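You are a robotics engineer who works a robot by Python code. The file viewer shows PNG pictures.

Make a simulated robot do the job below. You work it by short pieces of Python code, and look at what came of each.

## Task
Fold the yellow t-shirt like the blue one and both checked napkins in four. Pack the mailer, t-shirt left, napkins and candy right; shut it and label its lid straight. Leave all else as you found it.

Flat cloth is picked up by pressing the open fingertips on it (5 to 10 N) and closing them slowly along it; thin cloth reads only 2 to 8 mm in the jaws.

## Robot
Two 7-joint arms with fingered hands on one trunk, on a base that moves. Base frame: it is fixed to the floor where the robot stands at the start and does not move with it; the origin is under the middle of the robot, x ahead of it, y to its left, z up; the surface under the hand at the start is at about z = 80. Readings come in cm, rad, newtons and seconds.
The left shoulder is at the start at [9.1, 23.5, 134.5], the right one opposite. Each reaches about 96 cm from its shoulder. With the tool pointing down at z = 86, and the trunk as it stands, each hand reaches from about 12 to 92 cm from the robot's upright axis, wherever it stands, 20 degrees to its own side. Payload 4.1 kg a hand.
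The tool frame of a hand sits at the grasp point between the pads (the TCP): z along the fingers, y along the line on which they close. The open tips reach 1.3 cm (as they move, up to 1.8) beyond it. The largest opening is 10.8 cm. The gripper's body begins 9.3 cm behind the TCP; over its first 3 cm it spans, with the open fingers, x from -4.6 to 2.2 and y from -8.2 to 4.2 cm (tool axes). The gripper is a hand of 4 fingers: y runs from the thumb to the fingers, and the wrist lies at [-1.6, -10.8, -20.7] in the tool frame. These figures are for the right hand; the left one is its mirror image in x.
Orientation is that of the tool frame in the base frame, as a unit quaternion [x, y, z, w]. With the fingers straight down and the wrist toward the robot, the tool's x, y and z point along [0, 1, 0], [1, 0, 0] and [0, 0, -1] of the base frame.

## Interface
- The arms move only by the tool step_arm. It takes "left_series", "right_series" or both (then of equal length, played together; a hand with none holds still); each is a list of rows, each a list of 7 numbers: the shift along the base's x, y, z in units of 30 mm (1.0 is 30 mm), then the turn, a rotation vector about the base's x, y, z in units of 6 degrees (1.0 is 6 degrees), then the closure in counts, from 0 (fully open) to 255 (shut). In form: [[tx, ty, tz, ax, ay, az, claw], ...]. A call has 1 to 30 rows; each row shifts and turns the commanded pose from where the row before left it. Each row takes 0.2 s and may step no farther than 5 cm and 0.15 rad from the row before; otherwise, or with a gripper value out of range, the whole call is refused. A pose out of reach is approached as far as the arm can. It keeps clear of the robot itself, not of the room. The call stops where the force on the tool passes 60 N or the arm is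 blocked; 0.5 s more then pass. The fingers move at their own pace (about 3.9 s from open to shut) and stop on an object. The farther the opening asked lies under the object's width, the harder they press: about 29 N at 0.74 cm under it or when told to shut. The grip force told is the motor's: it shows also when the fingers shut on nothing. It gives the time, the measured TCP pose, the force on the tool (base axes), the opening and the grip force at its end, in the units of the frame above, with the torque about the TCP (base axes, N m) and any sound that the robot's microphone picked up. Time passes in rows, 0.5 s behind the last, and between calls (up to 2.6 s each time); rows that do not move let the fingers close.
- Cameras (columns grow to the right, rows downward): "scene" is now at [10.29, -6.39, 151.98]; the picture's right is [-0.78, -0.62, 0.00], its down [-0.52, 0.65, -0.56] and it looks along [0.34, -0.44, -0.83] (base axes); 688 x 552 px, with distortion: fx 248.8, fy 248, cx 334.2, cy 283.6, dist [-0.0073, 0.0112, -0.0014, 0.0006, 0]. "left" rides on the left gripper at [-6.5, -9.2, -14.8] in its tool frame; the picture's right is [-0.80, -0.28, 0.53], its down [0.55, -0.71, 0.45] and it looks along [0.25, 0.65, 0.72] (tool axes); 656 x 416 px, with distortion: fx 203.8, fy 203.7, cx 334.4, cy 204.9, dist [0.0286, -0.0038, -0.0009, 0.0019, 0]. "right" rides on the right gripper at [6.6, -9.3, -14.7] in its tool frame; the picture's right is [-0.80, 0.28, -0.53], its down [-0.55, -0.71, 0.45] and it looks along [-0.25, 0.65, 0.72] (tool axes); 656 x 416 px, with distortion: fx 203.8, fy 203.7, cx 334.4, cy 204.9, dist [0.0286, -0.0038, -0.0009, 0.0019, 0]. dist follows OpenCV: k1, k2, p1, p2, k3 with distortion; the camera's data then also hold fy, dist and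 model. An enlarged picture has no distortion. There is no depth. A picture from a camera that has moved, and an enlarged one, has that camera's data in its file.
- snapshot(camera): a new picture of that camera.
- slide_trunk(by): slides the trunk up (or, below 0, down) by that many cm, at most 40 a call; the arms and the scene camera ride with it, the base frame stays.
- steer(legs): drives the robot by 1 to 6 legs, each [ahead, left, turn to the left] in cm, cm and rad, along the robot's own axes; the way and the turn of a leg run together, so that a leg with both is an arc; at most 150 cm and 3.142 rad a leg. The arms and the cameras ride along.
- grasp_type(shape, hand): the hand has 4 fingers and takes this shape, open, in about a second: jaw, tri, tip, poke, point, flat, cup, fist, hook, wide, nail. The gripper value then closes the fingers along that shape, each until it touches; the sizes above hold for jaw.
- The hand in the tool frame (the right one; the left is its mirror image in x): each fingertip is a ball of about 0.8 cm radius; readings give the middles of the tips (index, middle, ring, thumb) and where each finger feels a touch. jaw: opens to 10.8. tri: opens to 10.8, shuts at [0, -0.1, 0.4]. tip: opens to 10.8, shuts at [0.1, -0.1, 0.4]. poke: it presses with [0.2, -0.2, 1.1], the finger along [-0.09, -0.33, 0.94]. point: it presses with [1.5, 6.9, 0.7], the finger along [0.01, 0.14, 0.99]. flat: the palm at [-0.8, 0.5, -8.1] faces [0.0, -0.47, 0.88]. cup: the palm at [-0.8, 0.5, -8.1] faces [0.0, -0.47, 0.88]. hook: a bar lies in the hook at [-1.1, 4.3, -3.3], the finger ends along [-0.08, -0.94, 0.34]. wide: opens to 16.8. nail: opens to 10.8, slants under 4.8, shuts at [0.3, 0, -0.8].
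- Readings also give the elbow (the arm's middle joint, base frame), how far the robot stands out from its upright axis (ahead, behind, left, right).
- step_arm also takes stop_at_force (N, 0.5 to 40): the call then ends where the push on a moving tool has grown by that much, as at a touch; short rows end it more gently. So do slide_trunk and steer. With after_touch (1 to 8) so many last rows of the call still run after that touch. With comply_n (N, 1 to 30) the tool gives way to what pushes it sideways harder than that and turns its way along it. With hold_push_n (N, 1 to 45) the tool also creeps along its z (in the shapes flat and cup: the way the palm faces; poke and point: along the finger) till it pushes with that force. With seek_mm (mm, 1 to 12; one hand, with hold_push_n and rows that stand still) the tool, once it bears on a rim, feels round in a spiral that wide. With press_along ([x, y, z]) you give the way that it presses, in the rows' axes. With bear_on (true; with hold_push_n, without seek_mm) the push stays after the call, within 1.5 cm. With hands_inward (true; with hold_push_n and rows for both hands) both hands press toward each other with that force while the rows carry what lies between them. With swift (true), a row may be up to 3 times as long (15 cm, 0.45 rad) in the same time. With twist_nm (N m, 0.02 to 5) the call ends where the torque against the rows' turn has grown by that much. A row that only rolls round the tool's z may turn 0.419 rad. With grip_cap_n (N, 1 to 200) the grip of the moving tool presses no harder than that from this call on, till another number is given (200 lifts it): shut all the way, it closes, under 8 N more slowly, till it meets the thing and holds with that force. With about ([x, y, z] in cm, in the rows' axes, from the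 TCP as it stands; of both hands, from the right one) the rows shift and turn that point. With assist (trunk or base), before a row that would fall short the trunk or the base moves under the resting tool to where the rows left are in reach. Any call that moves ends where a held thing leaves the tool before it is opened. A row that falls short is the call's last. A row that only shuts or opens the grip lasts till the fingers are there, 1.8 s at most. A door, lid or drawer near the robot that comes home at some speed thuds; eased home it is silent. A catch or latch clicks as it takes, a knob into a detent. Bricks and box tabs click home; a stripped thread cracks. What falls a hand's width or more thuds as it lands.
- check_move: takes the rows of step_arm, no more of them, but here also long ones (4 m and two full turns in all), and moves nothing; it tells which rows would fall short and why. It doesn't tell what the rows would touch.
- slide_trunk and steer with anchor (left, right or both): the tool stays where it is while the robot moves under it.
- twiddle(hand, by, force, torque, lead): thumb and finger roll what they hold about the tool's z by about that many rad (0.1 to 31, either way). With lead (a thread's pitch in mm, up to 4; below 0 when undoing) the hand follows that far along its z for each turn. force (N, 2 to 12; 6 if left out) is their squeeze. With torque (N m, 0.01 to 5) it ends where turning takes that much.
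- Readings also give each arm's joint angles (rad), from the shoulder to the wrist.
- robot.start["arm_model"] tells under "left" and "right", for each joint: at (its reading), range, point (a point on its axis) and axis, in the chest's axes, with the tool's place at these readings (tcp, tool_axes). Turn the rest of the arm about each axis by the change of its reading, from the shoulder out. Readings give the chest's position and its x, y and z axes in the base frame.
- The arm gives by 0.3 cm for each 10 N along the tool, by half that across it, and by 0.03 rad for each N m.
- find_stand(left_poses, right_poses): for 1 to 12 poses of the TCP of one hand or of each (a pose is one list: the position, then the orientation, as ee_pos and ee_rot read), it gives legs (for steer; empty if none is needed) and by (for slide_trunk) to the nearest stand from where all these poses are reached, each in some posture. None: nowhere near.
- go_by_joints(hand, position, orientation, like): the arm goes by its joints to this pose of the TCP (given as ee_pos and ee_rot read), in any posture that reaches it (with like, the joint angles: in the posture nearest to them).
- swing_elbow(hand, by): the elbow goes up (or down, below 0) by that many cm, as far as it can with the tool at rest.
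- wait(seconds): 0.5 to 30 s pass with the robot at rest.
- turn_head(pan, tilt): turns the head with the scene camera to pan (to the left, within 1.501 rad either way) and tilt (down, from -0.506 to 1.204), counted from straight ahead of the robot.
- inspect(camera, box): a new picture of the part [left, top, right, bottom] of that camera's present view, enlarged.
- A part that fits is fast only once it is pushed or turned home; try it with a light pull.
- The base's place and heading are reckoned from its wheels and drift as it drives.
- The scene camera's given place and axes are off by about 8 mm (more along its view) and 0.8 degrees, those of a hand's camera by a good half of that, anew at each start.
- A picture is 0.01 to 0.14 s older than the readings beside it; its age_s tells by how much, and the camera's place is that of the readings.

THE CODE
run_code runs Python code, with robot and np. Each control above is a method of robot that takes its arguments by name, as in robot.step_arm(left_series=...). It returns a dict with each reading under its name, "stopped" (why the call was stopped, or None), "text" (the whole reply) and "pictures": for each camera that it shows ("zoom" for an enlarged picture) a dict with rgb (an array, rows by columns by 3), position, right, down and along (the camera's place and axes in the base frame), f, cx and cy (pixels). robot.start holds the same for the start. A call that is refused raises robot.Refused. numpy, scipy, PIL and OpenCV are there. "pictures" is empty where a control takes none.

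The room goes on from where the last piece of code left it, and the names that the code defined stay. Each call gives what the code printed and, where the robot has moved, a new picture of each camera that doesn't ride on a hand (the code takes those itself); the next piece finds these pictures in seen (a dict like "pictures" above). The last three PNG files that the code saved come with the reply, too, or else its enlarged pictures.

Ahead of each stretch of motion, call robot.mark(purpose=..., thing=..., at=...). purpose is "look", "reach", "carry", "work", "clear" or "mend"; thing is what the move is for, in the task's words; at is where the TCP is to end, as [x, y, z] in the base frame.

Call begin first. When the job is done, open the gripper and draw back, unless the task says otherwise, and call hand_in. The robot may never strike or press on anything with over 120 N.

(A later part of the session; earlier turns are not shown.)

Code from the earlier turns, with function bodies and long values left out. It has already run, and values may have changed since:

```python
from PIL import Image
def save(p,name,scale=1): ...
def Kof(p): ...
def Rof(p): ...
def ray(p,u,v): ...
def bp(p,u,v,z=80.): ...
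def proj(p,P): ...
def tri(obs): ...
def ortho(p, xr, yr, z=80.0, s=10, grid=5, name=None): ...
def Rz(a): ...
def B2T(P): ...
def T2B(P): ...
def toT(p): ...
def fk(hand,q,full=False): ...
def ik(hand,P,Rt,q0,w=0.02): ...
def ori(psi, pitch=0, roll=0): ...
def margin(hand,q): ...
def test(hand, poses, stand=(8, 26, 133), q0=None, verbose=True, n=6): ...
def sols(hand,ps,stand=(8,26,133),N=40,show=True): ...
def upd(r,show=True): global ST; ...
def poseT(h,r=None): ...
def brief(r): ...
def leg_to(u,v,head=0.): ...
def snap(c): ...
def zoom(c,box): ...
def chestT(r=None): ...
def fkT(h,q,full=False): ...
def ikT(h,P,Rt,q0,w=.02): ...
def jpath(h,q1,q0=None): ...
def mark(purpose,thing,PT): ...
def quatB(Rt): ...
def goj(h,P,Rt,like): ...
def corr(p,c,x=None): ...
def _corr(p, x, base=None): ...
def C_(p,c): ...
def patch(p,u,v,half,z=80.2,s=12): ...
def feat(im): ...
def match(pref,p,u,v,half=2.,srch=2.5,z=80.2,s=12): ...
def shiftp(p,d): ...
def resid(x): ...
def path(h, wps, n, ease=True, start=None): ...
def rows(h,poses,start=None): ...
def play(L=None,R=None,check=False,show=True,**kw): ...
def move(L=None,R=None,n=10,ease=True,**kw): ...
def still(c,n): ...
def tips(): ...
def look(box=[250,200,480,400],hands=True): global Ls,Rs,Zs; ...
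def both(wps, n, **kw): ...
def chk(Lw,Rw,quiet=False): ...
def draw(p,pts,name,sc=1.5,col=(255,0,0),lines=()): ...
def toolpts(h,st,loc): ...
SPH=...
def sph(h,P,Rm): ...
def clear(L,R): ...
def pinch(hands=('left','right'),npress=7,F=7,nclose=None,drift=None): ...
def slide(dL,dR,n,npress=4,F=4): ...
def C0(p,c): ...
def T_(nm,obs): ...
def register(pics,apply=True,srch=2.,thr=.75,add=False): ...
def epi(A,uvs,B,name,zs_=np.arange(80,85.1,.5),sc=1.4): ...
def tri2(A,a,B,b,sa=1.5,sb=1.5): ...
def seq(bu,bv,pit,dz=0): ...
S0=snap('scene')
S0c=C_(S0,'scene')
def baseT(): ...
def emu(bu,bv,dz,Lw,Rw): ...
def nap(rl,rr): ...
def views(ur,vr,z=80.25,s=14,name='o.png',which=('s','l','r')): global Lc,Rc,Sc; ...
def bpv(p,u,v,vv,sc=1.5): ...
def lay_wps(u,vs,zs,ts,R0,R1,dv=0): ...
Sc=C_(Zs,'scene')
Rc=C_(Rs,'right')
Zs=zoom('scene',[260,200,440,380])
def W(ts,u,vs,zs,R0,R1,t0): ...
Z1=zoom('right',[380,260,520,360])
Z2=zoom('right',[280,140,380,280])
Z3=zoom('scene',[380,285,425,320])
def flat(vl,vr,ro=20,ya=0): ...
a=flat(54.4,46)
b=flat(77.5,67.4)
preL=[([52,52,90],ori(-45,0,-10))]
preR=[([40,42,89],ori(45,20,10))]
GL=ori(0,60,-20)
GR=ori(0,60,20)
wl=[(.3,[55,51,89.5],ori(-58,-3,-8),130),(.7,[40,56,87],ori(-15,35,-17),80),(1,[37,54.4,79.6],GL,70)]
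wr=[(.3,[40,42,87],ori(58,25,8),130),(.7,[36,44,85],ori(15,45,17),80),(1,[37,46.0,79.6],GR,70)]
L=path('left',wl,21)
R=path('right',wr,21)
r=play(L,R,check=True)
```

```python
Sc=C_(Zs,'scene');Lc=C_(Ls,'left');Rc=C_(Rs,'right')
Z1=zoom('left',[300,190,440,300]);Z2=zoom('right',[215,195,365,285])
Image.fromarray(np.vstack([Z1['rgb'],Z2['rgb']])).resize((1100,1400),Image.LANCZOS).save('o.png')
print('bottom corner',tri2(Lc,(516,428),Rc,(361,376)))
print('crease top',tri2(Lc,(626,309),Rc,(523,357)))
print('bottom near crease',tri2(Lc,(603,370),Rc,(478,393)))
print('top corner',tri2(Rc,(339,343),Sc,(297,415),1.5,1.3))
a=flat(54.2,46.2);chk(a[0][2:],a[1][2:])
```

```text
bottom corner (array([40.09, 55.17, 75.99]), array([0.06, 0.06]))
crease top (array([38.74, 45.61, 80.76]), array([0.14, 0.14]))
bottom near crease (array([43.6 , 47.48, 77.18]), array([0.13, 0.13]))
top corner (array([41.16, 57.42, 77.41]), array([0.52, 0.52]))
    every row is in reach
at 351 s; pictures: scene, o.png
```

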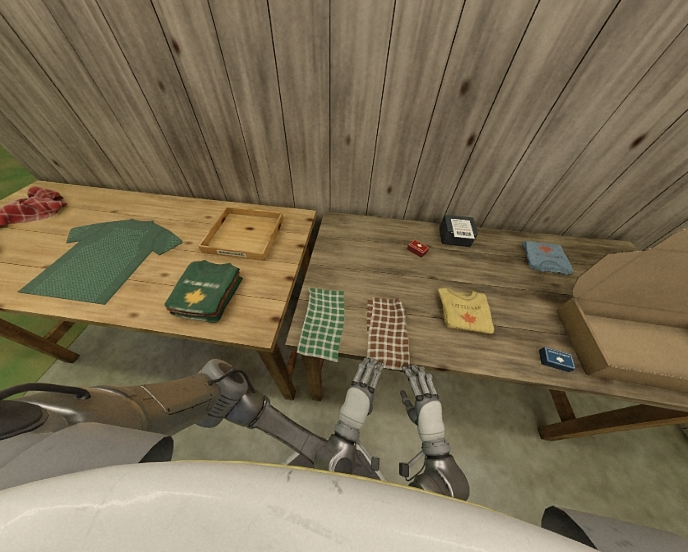

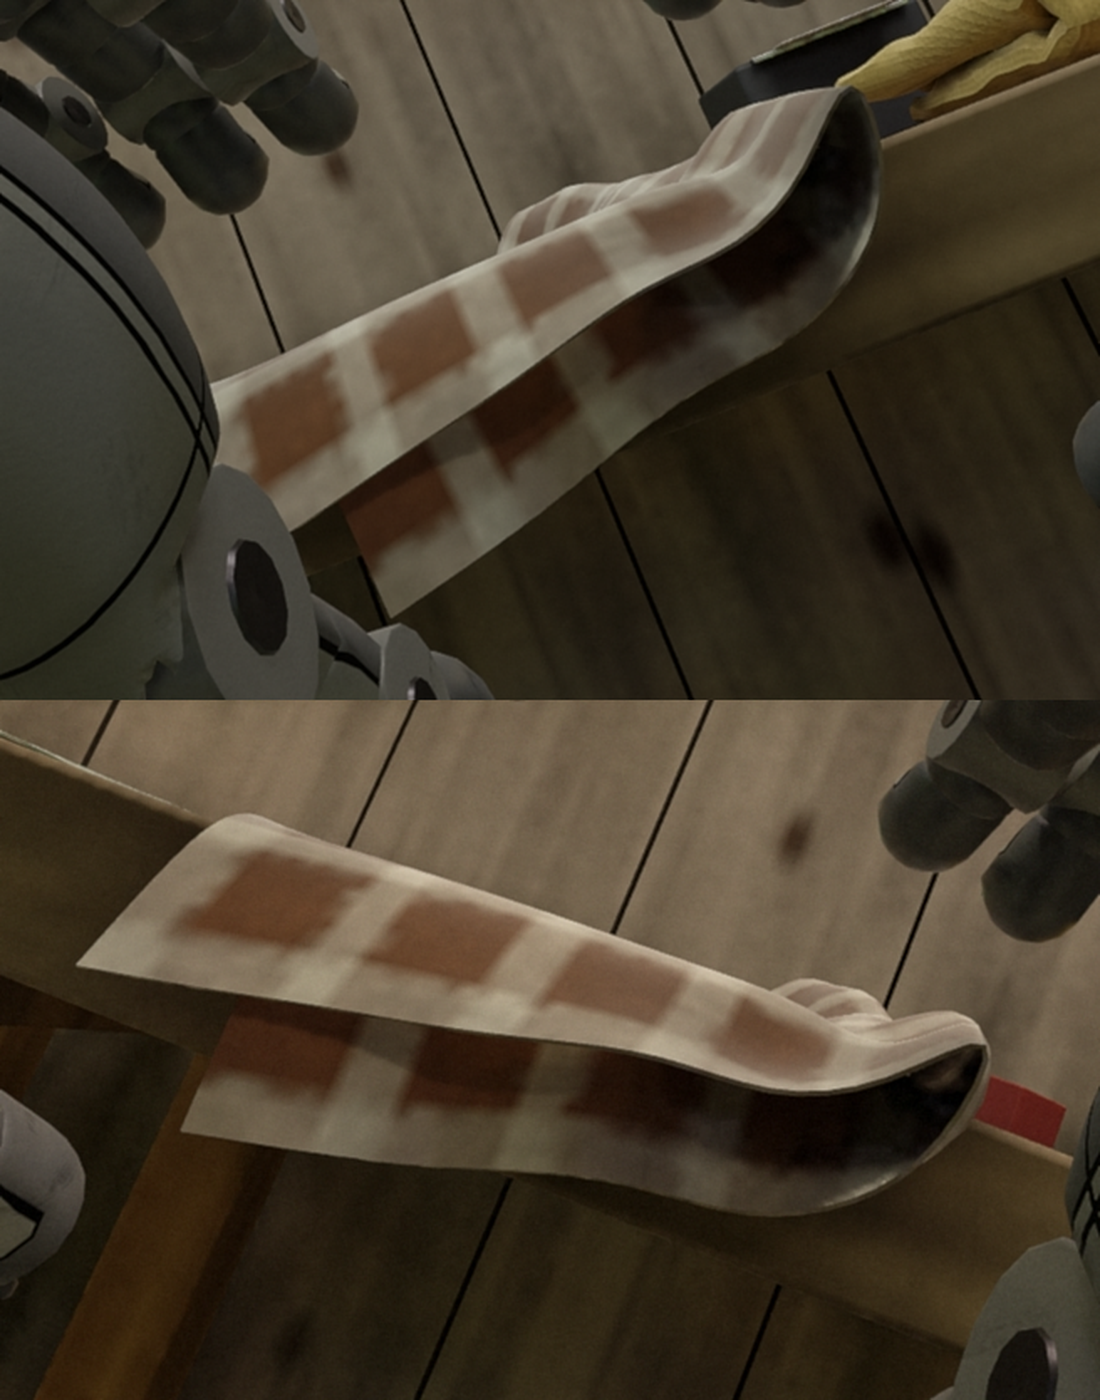

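```python
wl=[(.45,[39,54.0,78.8],GL,55),(1,[43.2,53.9,78.8],GL,55)];wr=[(.45,[39,46.3,80.2],GR,62),(1,[42.9,46.4,80.3],GR,62)]
L=path('left',wl,7);R=path('right',wr,7);print(clear(L,R))
mark('reach','brown checked napkin',[43,50.2,79.5])
play(L,R)
wl=[(.5,[41.6,54.0,80.3],None,175),(.87,[41.3,54.1,81.35],None,255),(1,None,None,255)];wr=[(.5,[41.8,46.4,80.9],None,175),(.87,[41.3,46.4,81.35],None,255),(1,None,None,255)]
L=path('left',wl,19,ease=False);R=path('right',wr,19,ease=False)
mark('work','brown checked napkin',[41.3,50.2,81.35])
play(L,R,grip_cap_n=13);look([330,290,450,400]);tips()
```

```text
[1.7 1.5 1.4 1.3 1.2 1.2 1.2]
t 353.3 stopped: None | robot [21.58, 59.1, -0.369] chest z 132.84
  left T [43.2  53.97 78.8 ] y [ 0.5  -0.    0.87] z [ 0.82 -0.34 -0.47] F [-1.77 -3.16 -2.1 ] open 8.61 grip 0.0 
      q [ 0.5   0.17 -1.91  1.1  -1.25 -1.56  2.51] elbow [24. 89. 99.]
  right T [42.84 46.39 80.34] y [ 0.5  -0.    0.87] z [ 0.81  0.34 -0.47] F [ 0.66 -1.68  1.9 ] open 8.42 grip 0.1 
      q [-0.37  0.39 -0.65  1.74  0.69  0.6  -0.39] elbow [-6. 26. 98.]
  * left joints allow a turn about the tool's z of: [3.316, -1.047]
  * right joints allow a turn about the tool's z of: [0.698, -5.585]
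t 358.7 stopped: None | robot [21.58, 59.1, -0.369] chest z 132.83
  left T [41.27 54.09 81.26] y [ 0.5  -0.    0.87] z [ 0.82 -0.34 -0.47] F [-1.02 -1.79 -2.7 ] open 0.57 grip 12.4 
      q [ 0.51  0.21 -1.92  1.24 -1.25 -1.61  2.42] elbow [25. 90. 99.]
  right T [41.35 46.39 81.3 ] y [ 0.5  -0.    0.86] z [ 0.81  0.34 -0.47] F [ 1.95 -2.24  1.8 ] open 0.0 grip 12.7 
      q [-0.41  0.39 -0.64  1.79  0.68  0.58 -0.4 ] elbow [-8. 26. 99.]
  * left joints allow a turn about the tool's z of: [3.142, -1.222]
  * right joints allow a turn about the tool's z of: [0.698, -4.712]
left 0.57 [[-0.91, 0.75, 0.31], [1.03, 0.84, 0.31], [2.8, 0.45, -0.01], [-0.22, -0.61, 0.23]]
right 0.0 [[0.85, 0.42, 0.36], [-1.01, 0.53, 0.36], [-2.87, 0.03, 0.06], [0.12, -0.86, 0.26]]
at 359 s; pictures: scene, l.png, r.png, s.png
```

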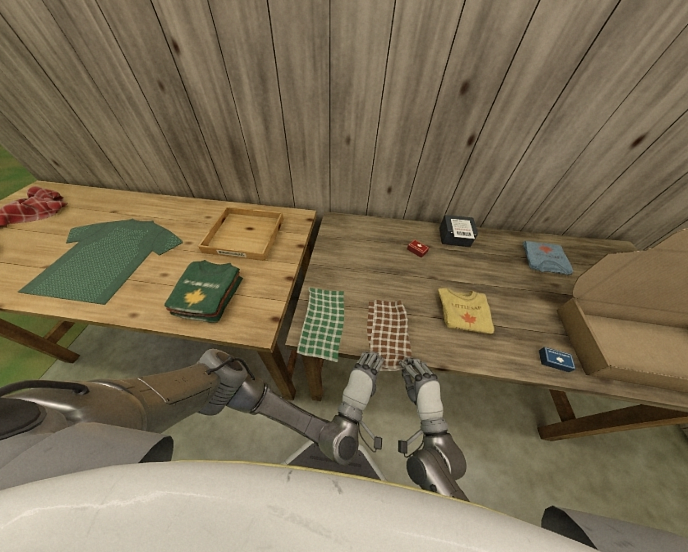

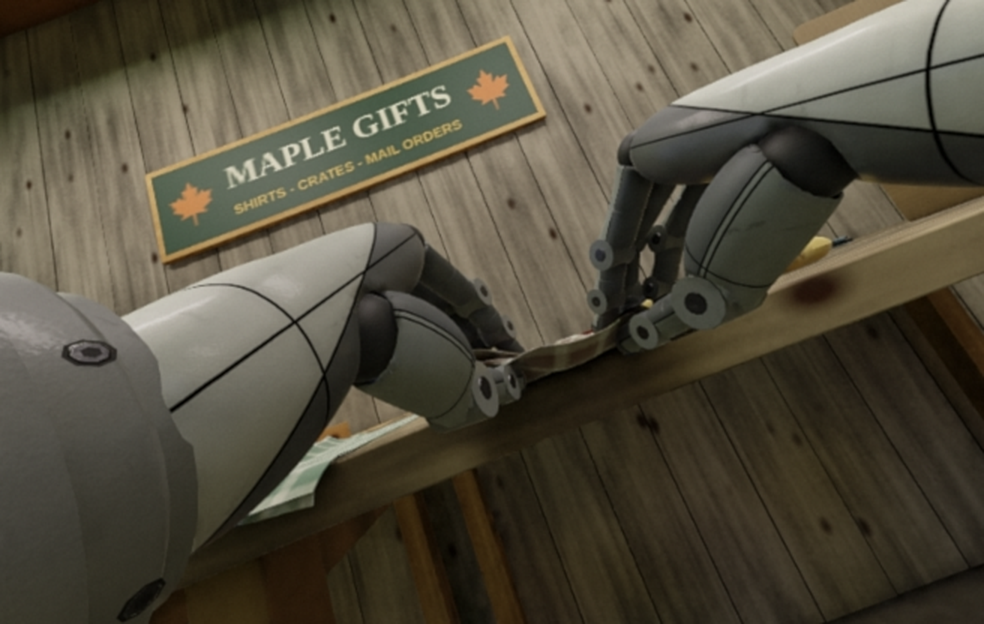

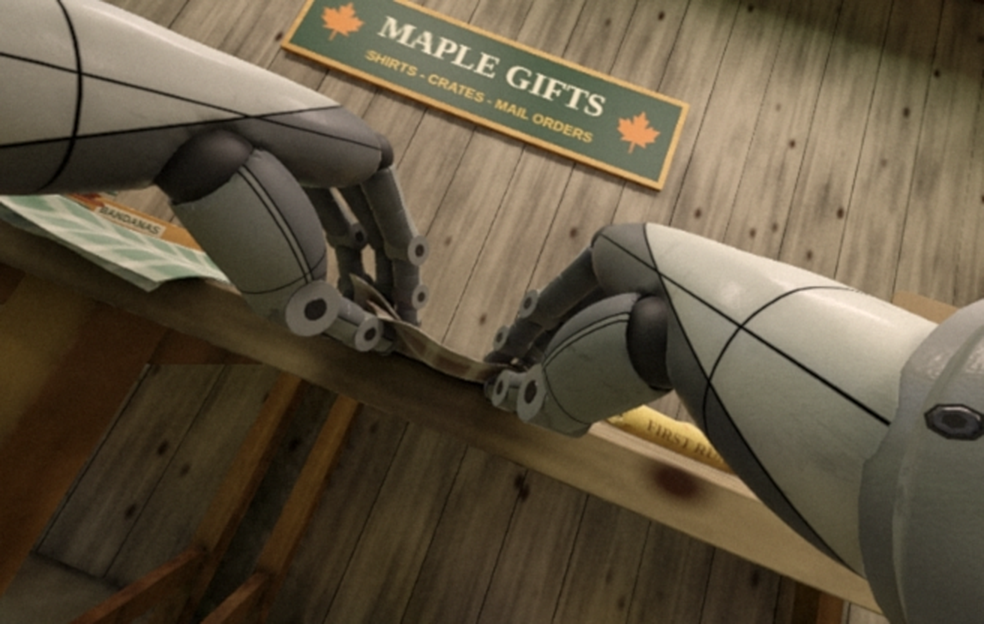

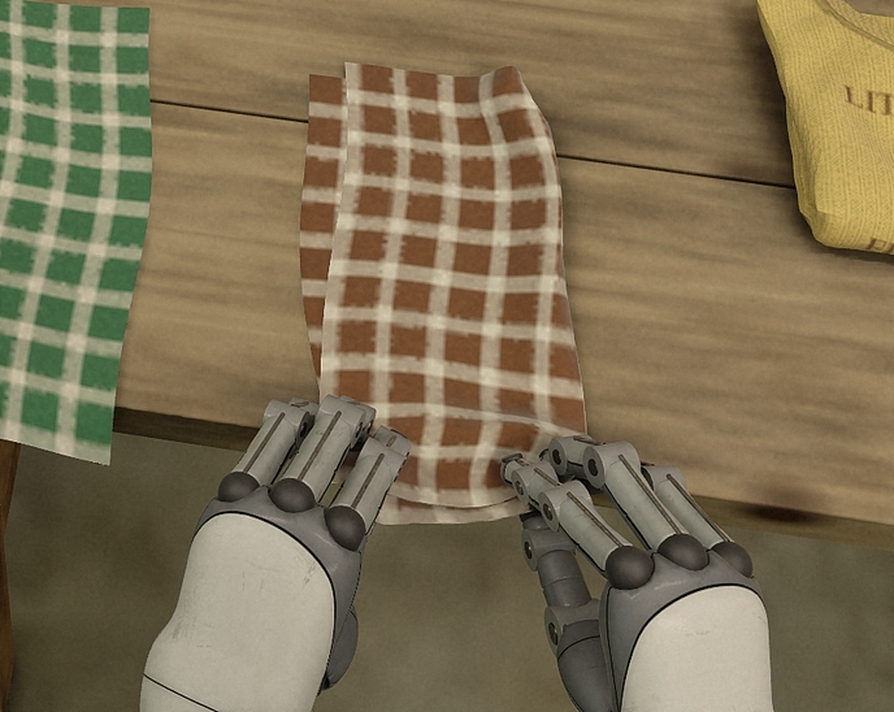

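```python
Z1=zoom('left',[310,170,470,275]);Z2=zoom('right',[210,170,370,275])
Image.fromarray(np.vstack([Z1['rgb'],Z2['rgb']])).resize((1100,1400),Image.LANCZOS).save('o2.png')
Z3=zoom('scene',[365,340,425,390]);save(Z3,'s.png',1.2)
views((33,70),(38,64),s=18,which=('s',))
```

```text
at 359 s; pictures: o2.png, s.png, o.png
```

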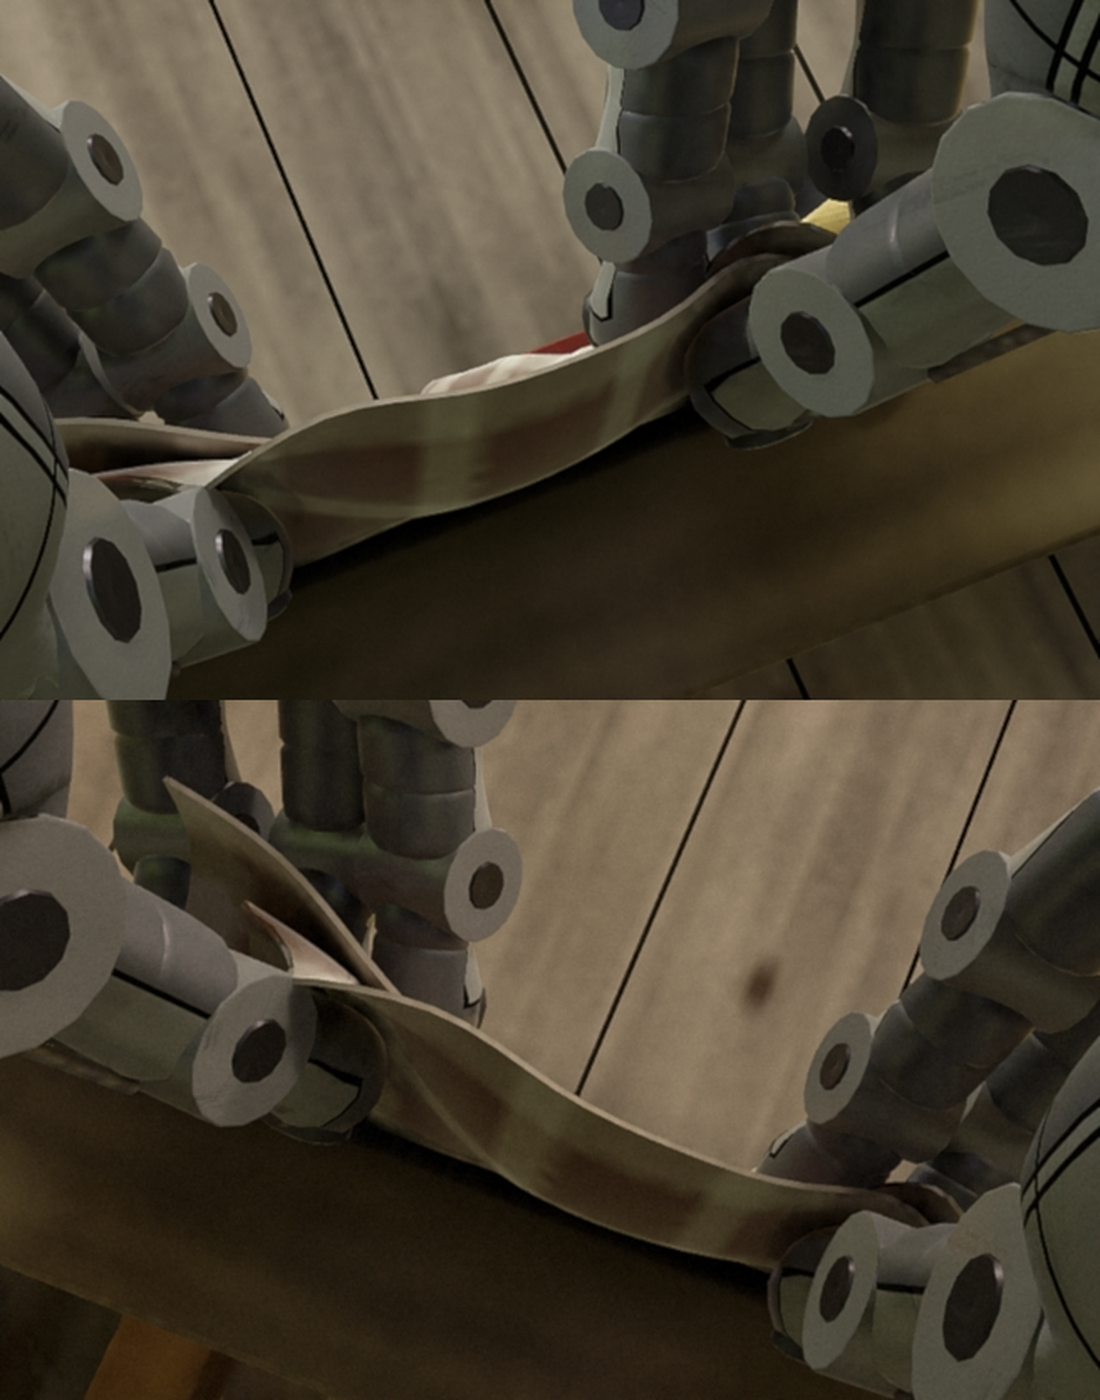

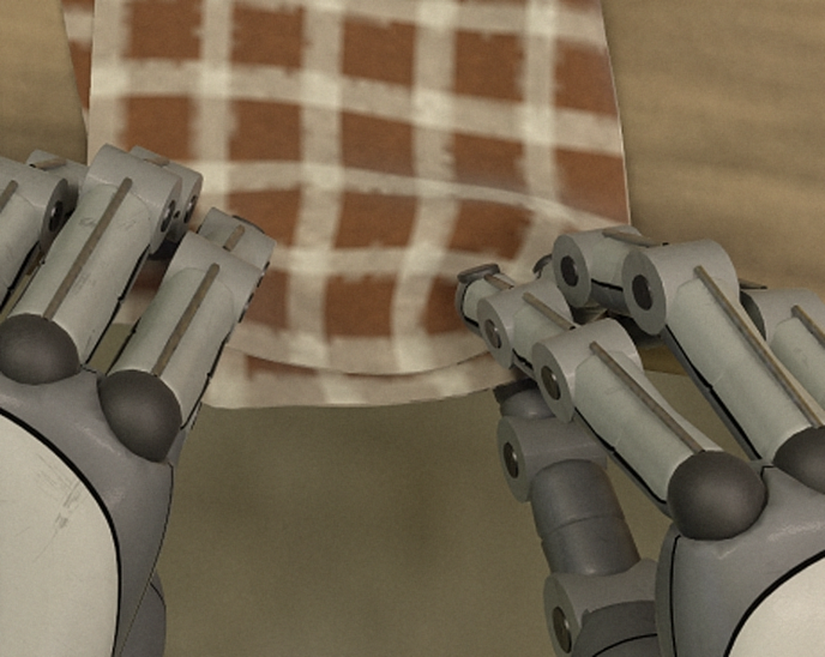

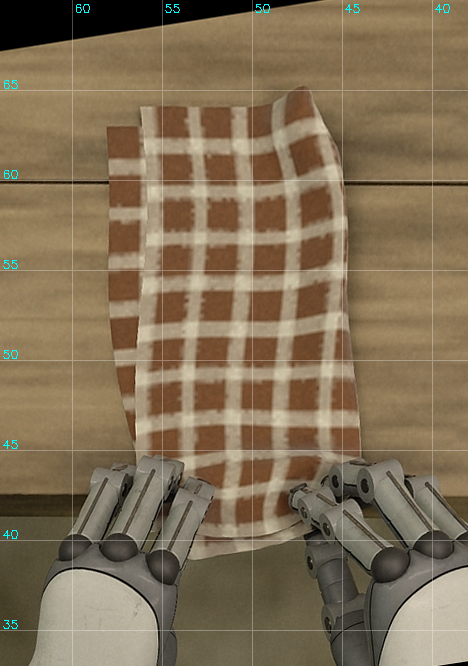

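```python
def foldw(v0,v1,uend,ro,zend=82.9):
    u0=41.3;D=uend-u0
    K=[(.14,u0+.7,84,45),(.34,u0+.21*D,87.2,18),(.64,u0+.62*D,88.2,-15),(.84,u0+.88*D,85.8,-28),(1,uend,zend,-35)]
    return [(t,[u,v0+(v1-v0)*t,z],ori(0,p,ro),255) for t,u,z,p in K]
L=path('left',foldw(54.1,55.4,61.0,-20),22);R=path('right',foldw(46.4,47.5,61.0,20),22);print(clear(L,R).min())
r=play(L,R,check=True)
if 'every row is in reach' in r['text']:
    mark('work','brown checked napkin',[61,51.4,82.9])
    play(L,R);look([340,260,450,360]);tips();views((44,70),(38,64),s=18)
```

```text
1.1
every row is in reach
left fingertips at the last pose, as now bent (base frame): [[77.3, 28.5, 82.5], [77.6, 30.3, 82.0], [77.8, 32.2, 81.9], [76.4, 29.6, 83.2]]
right fingertips at the last pose, as now bent (base frame): [[74.7, 23.2, 82.7], [73.8, 21.7, 82.1], [72.6, 20.2, 82.1], [73.3, 22.9, 83.3]]
t 363.6 stopped: None | robot [21.58, 59.1, -0.369] chest z 132.78
  left T [61.   55.32 82.9 ] y [ 0.82 -0.   -0.58] z [-0.54 -0.34 -0.77] F [-2.28 -1.86  2.3 ] open 0.55 grip 12.9 
      q [ 1.01  0.29 -1.3   1.25  1.14 -1.06  1.32] elbow [ 41.  89. 114.]
  right T [60.96 47.49 82.88] y [ 0.82  0.01 -0.58] z [-0.55  0.34 -0.77] F [-0.82  2.36 -0.8 ] open 0.0 grip 13.3 
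      q [ 0.52  0.21 -0.26  1.38  0.59 -1.64  0.61] elbow [ 29.  34. 102.]
  * left joints allow a turn about the tool's z of: [1.222, -0.698]
  * right joints allow a turn about the tool's z of: [0.524, -1.396]
left 0.55 [[-0.93, 0.89, 0.26], [1.03, 0.84, 0.31], [2.8, 0.45, -0.01], [-0.22, -0.61, 0.23]]
right 0.0 [[1.07, 0.41, 0.51], [-0.89, 0.39, 0.45], [-2.87, 0.03, 0.06], [0.11, -0.79, 0.32]]
at 364 s; pictures: scene, r.png, s.png, o.png
```

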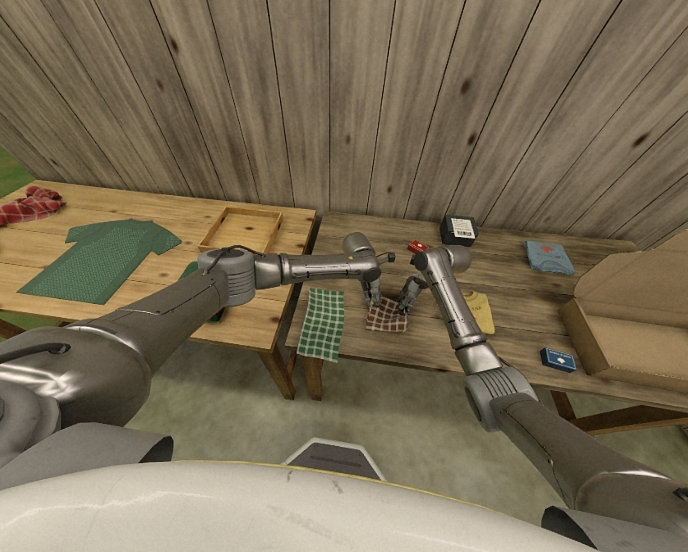

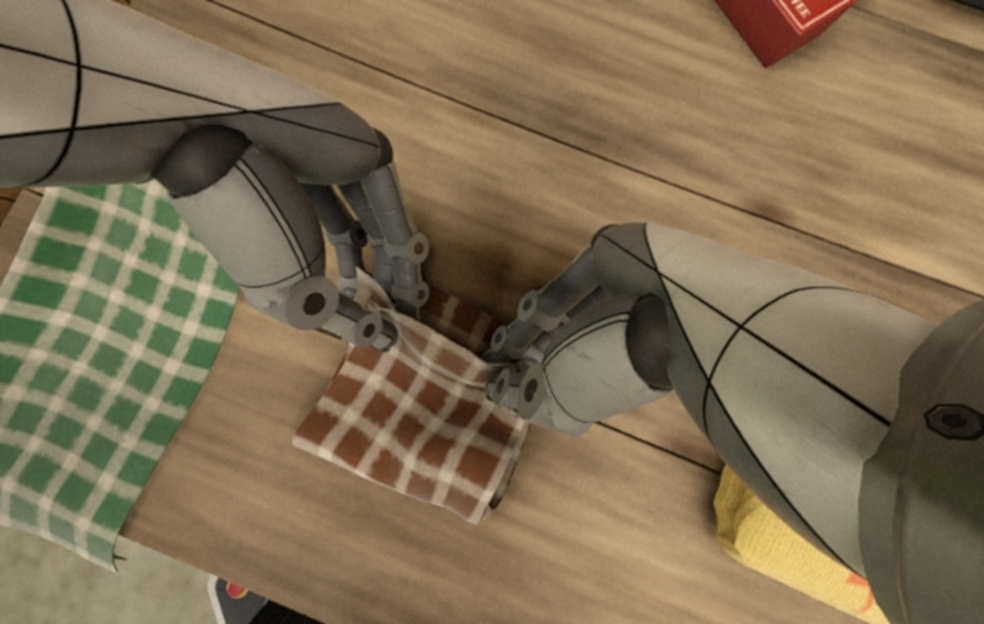

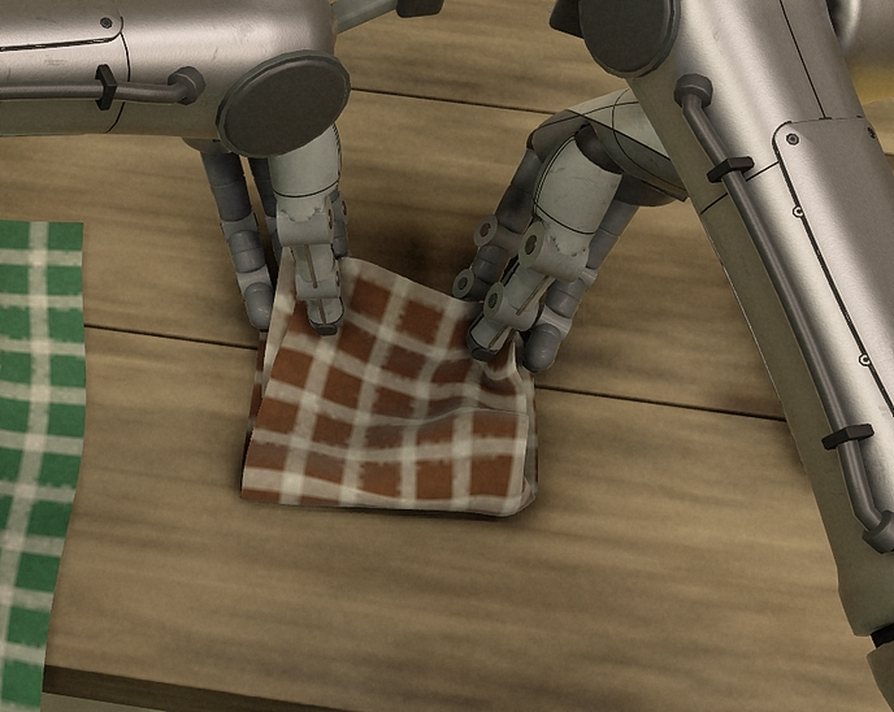

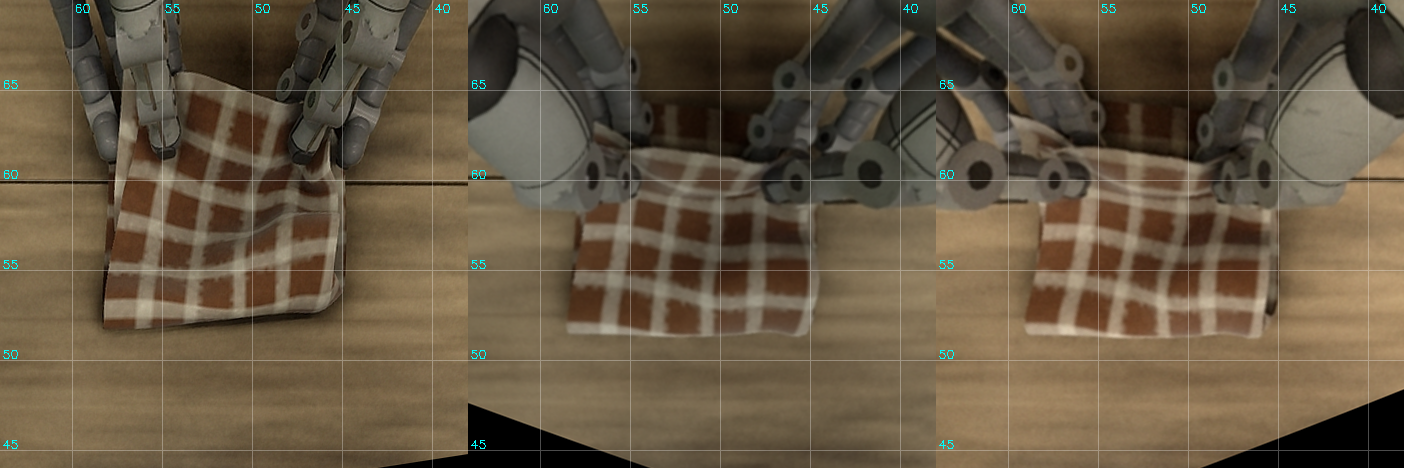

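```python
wl=[(.15,[61.1,55.4,82.9],None,255),(.45,[61.6,55.4,83.0],ori(0,-32,-20),205),(.8,[66.3,55.6,83.2],ori(0,-15,-20),185),(1,[68,56.5,86.5],ori(0,-10,-20),170)]
wr=[(.15,[62.1,47.5,83.1],None,255),(.45,[62.5,47.5,83.4],ori(0,-32,20),205),(.8,[66.6,47.3,83.7],ori(0,-15,20),185),(1,[68,46.8,86.8],ori(0,-10,20),170)]
L=path('left',wl,15,ease=False);R=path('right',wr,15,ease=False);print(clear(L,R).min())
r=play(L,R,check=True)
if 'every row is in reach' in r['text']:
    mark('clear','brown checked napkin',[68,51.6,86.6])
    play(L,R);look([340,260,450,360]);views((44,70),(38,64),s=18,z=80.8)
```

```text
1.4
every row is in reach
left fingertips at the last pose, as now bent (base frame): [[84.4, 27.0, 86.4], [84.9, 28.7, 85.8], [85.2, 30.5, 85.5], [83.3, 28.2, 86.5]]
right fingertips at the last pose, as now bent (base frame): [[81.1, 20.1, 86.7], [80.4, 18.4, 86.1], [79.3, 16.8, 85.8], [79.7, 19.7, 86.8]]
t 367.1 stopped: None | robot [21.58, 59.11, -0.369] chest z 132.79
  left T [68.02 56.59 86.57] y [ 0.98  0.01 -0.17] z [-0.16 -0.34 -0.93] F [-2.74 -1.5   1.7 ] open 3.46 grip 0.1 
      q [ 1.    0.38 -1.36  1.37  0.64 -0.91  1.56] elbow [ 41.  92. 114.]
  right T [67.99 46.87 86.82] y [ 0.99 -0.   -0.17] z [-0.16  0.34 -0.93] F [-0.22  1.1   0.3 ] open 3.61 grip 0.0 
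      q [ 0.47  0.23 -0.27  1.52  0.43 -1.31  0.56] elbow [ 27.  32. 101.]
  * left joints allow a turn about the tool's z of: [0.698, -1.047]
  * right joints allow a turn about the tool's z of: [0.698, -1.571]
at 367 s; pictures: scene, r.png, s.png, o.png
```

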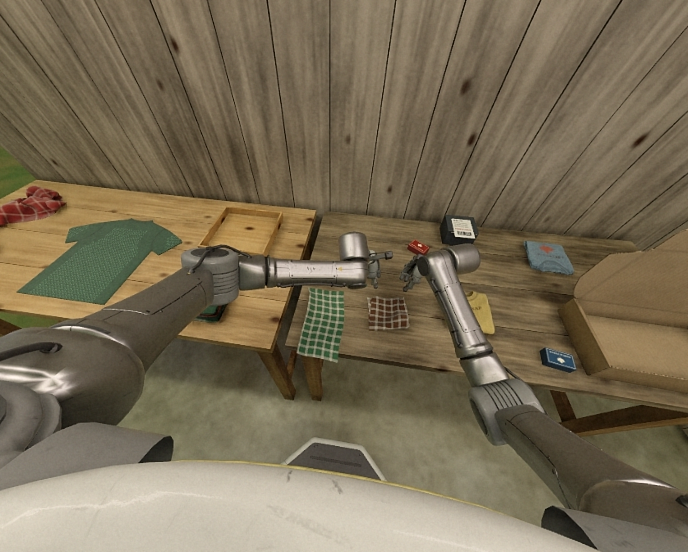

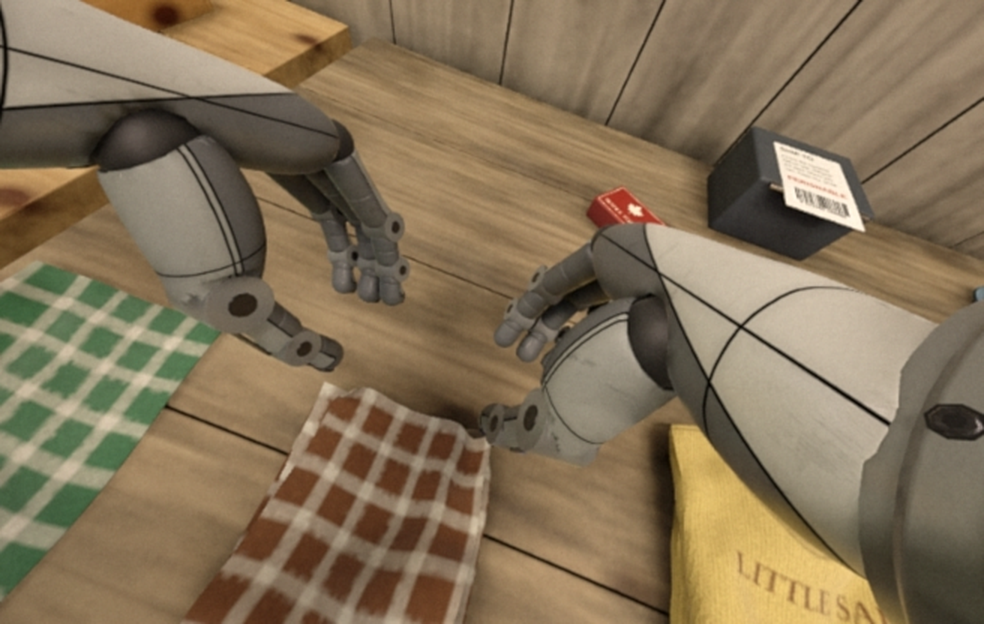

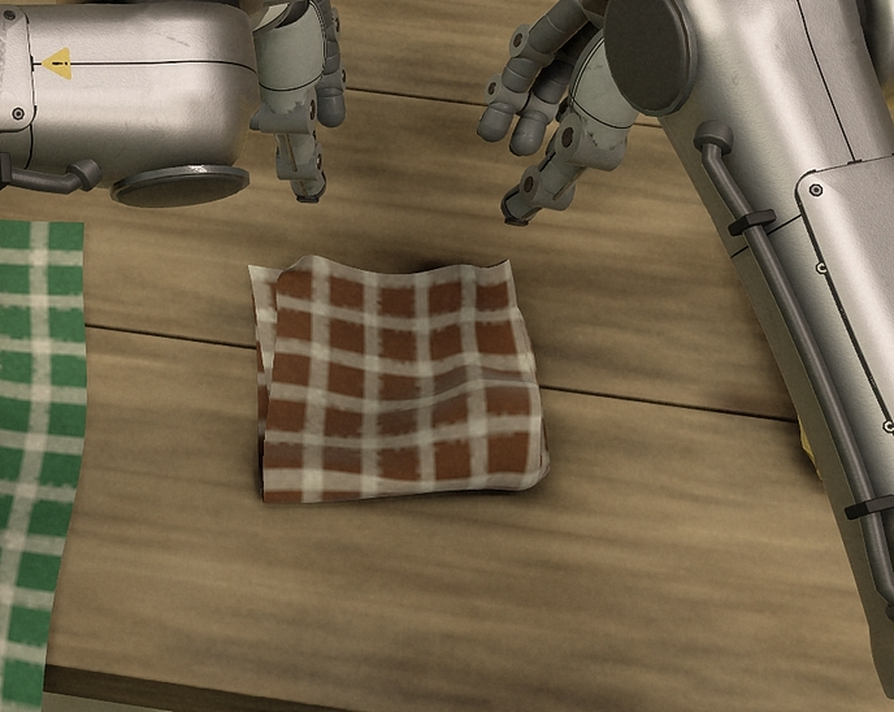

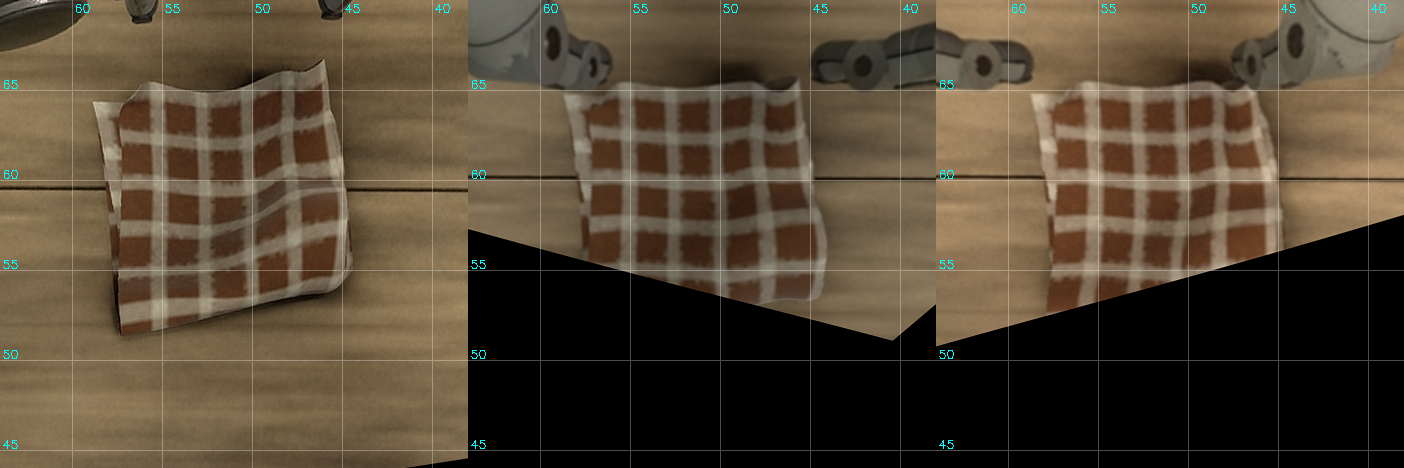

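```python
Z3=zoom('scene',[250,300,350,380]);save(Z3,'s.png',1.2)
im=S0['rgb'][300:360,140:220];Image.fromarray(im).resize((800,600),Image.LANCZOS).save('o.png')
save(Ls,'l.png',1.5)
```

```text
at 367 s; pictures: s.png, o.png, l.png
```

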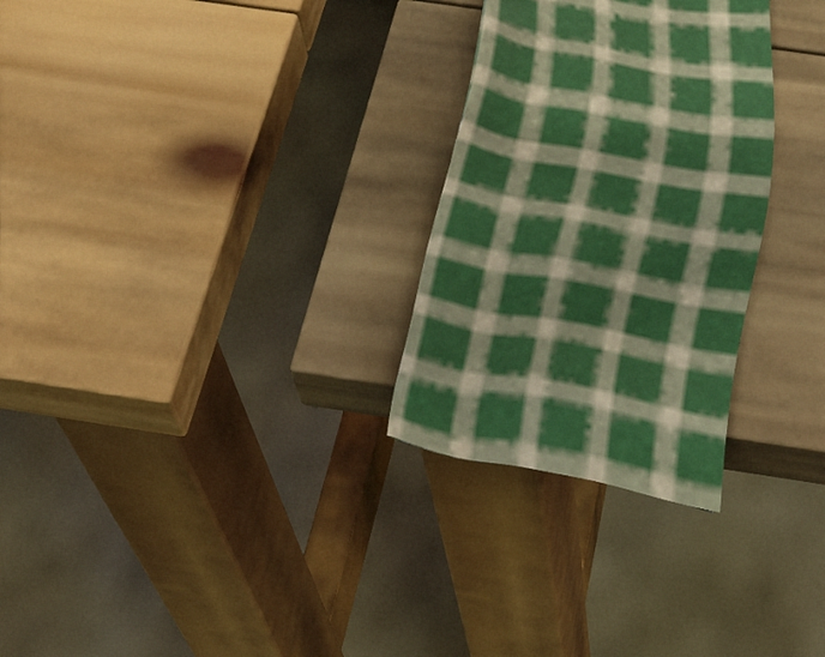

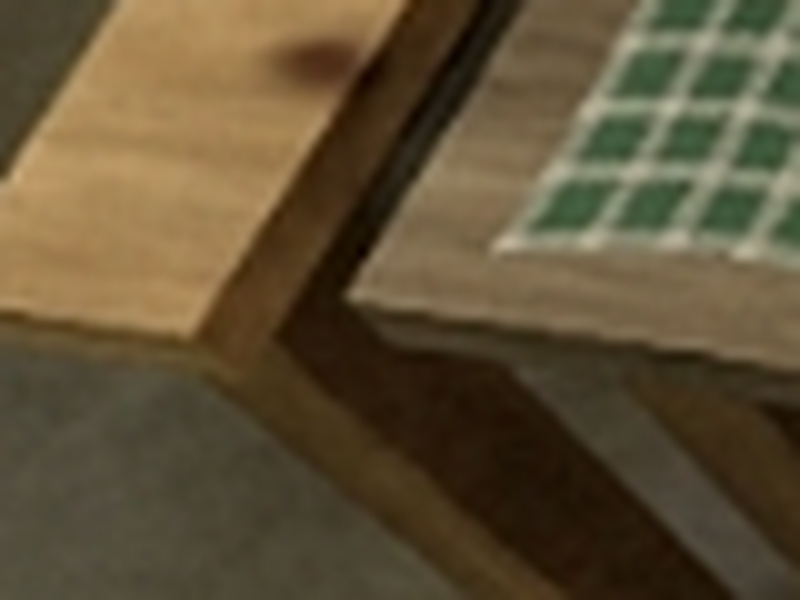

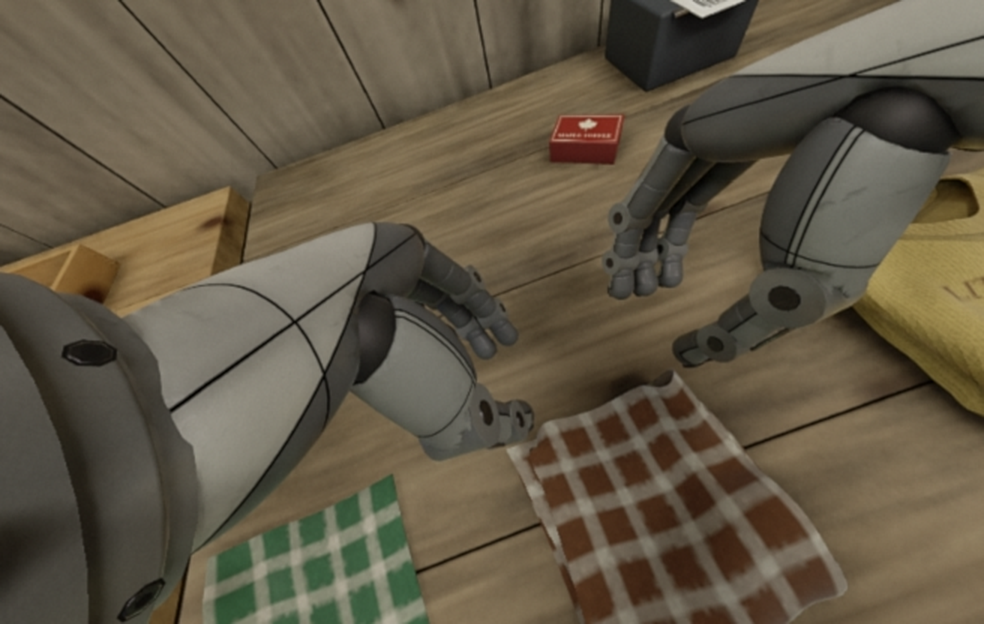

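```python
Z3c=C_(Z3,'scene')
print('neighbour corner',tri([(Z3c,173/1.2,402/1.2),(S0c,140+19.3-.5,300+34.1-.5)]))
print('own corner',tri([(Z3c,291/1.2,369/1.2),(S0c,140+34.5-.5,300+29.8-.5)]))
print('green ends',bp(Z3c,388/1.2,436/1.2,80),bp(Z3c,720/1.2,512/1.2,79.4))
GL=ori(0,60,-12);GR=ori(0,60,18)
wl=[(.35,[56,68,90],ori(0,12,-17),130),(.75,[40,76.5,87],ori(0,42,-13),85),(1,[37,77.3,80.2],GL,70)]
wr=[(.35,[56,58,90],ori(0,12,19),130),(.75,[40,66.5,87],ori(0,42,18),85),(1,[37,67.2,80.2],GR,70)]
L=path('left',wl,18);R=path('right',wr,18);print(clear(L,R))
r=play(L,R,check=True)
for z in (80.2,):
    A=sph('left',np.array([43,77.3,z]),GL);print(np.c_[A,SPH[:,3]].round(1))
```

```text
neighbour corner (array([40.72, 86.56, 80.32]), array([0.03, 0.03]))
own corner (array([42.71, 82.55, 80.43]), array([0.06, 0.06]))
green ends [40.8  78.39 80.  ] [40.06 65.82 79.4 ]
[3.  2.9 2.8 2.7 2.5 2.4 2.2 1.9 1.6 1.4 1.1 0.9 0.8 0.7 0.7 0.6 0.6 0.6]
every row is in reach
left fingertips at the last pose, as now bent (base frame): [[63.7, 57.3, 82.2], [64.6, 58.9, 82.1], [65.3, 60.7, 82.1], [61.7, 59.3, 77.8]]
right fingertips at the last pose, as now bent (base frame): [[60.5, 49.9, 82.4], [60.4, 48.0, 82.2], [60.0, 46.2, 82.0], [58.0, 49.7, 77.8]]
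[[23.2 73.6 79.8  2. ]
 [20.4 83.2 80.8  5.3]
 [26.6 81.8 81.6  3.6]
 [33.  80.5 83.1  3.7]
 [39.2 77.5 85.8  1.3]
 [42.  76.8 83.7  1.1]
 [43.7 76.3 81.   0.8]
 [40.  81.8 85.4  1.4]
 [44.  80.  80.8  0.8]
 [36.4 78.4 79.6  2. ]
 [42.8 77.2 79.2  0.8]]
at 367 s; pictures: scene
```

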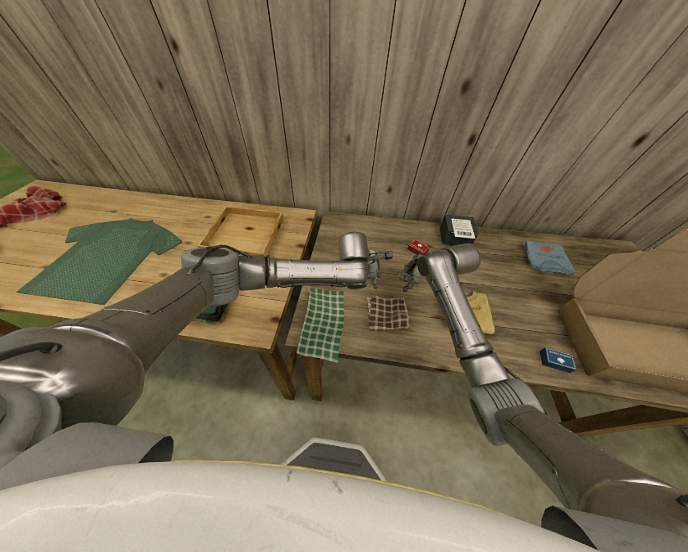

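```python
GL=ori(0,60,-18);GR=ori(0,60,18)
wl=[(.3,[56,68,90],ori(0,12,-19),130),(.62,[39,76.5,86.5],ori(0,45,-18),85),(.82,[37.3,77.1,80.8],GL,70),(1,[42.9,77.1,80.6],GL,70)]
wr=[(.3,[56,58,90],ori(0,12,19),130),(.62,[39,66.8,86.5],ori(0,45,18),85),(.82,[37.3,67.3,80.6],GR,70),(1,[42.9,67.4,80.4],GR,70)]
L=path('left',wl,23);R=path('right',wr,23);print(clear(L,R))
for (P,Rm,c) in R[10:]: print(np.round(P+Rm@[-.4,-4.6,.3],1),np.round(P+Rm@[0,4.6,.4],1))
r=play(L,R,check=True)
if 'every row is in reach' in r['text']:
    mark('reach','green checked napkin',[42.9,72.3,80.5])
    play(L,R);look([270,275,380,385]);tips()
```

```text
[3.1 3.  3.  3.  3.  3.  2.9 2.8 2.7 2.5 2.3 2.1 2.  2.  2.  2.1 2.1 2.  2.  2.  2.  2.  2. ]
[41.7 63.6 86.1] [49.6 64.  90.7]
[38.7 65.1 85. ] [46.2 65.6 90.3]
[36.7 66.2 83.8] [43.6 66.6 89.8]
[35.9 66.6 82.5] [42.2 67.  89.2]
[35.5 66.8 80.5] [41.3 67.2 87.6]
[35.3 66.9 78.4] [40.6 67.3 85.9]
[35.2 67.  76.8] [40.1 67.4 84.6]
[35.4 67.  76.4] [40.  67.4 84.4]
[36.1 67.1 76.3] [40.6 67.5 84.3]
[37.2 67.1 76.3] [41.7 67.5 84.2]
[38.5 67.1 76.2] [43.1 67.5 84.2]
[39.8 67.1 76.2] [44.4 67.5 84.2]
[41.  67.1 76.2] [45.5 67.5 84.2]
every row is in reach
left fingertips at the last pose, as now bent (base frame): [[69.0, 55.0, 82.6], [70.1, 56.4, 82.5], [70.9, 58.2, 82.4], [67.2, 56.9, 78.2]]
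right fingertips at the last pose, as now bent (base frame): [[66.1, 47.9, 82.6], [66.0, 46.0, 82.4], [65.6, 44.2, 82.3], [63.6, 47.7, 78.1]]
t 372.8 stopped: None | robot [21.58, 59.1, -0.369] chest z 132.86
  left T [42.89 77.02 80.59] y [ 0.5  -0.    0.86] z [ 0.82 -0.31 -0.48] F [-0.76 -0.51 -1.9 ] open 7.98 grip 0.1 
      q [ 0.17  0.72 -1.38  1.43 -1.75 -1.23  2.66] elbow [ 13. 109. 103.]
  right T [42.95 67.32 80.45] y [0.5  0.   0.87] z [ 0.82  0.31 -0.48] F [ 0.88 -1.7   0.3 ] open 7.8 grip 0.2 
      q [ 0.01  0.25 -1.09  1.26 -2.02 -1.    2.48] elbow [ 8. 32. 95.]
  * left joints allow a turn about the tool's z of: [3.491, -2.967]
  * right joints allow a turn about the tool's z of: [1.222, -5.061]
left 7.98 [[-0.87, 4.59, 0.47], [0.82, 4.51, 0.39], [2.72, 4.68, -0.05], [0.52, -4.74, 0.22]]
right 7.8 [[0.97, 4.52, 0.38], [-0.89, 4.61, 0.42], [-2.59, 4.66, 0.09], [-0.55, -4.7, 0.28]]
at 373 s; pictures: scene, l.png, r.png, s.png
```

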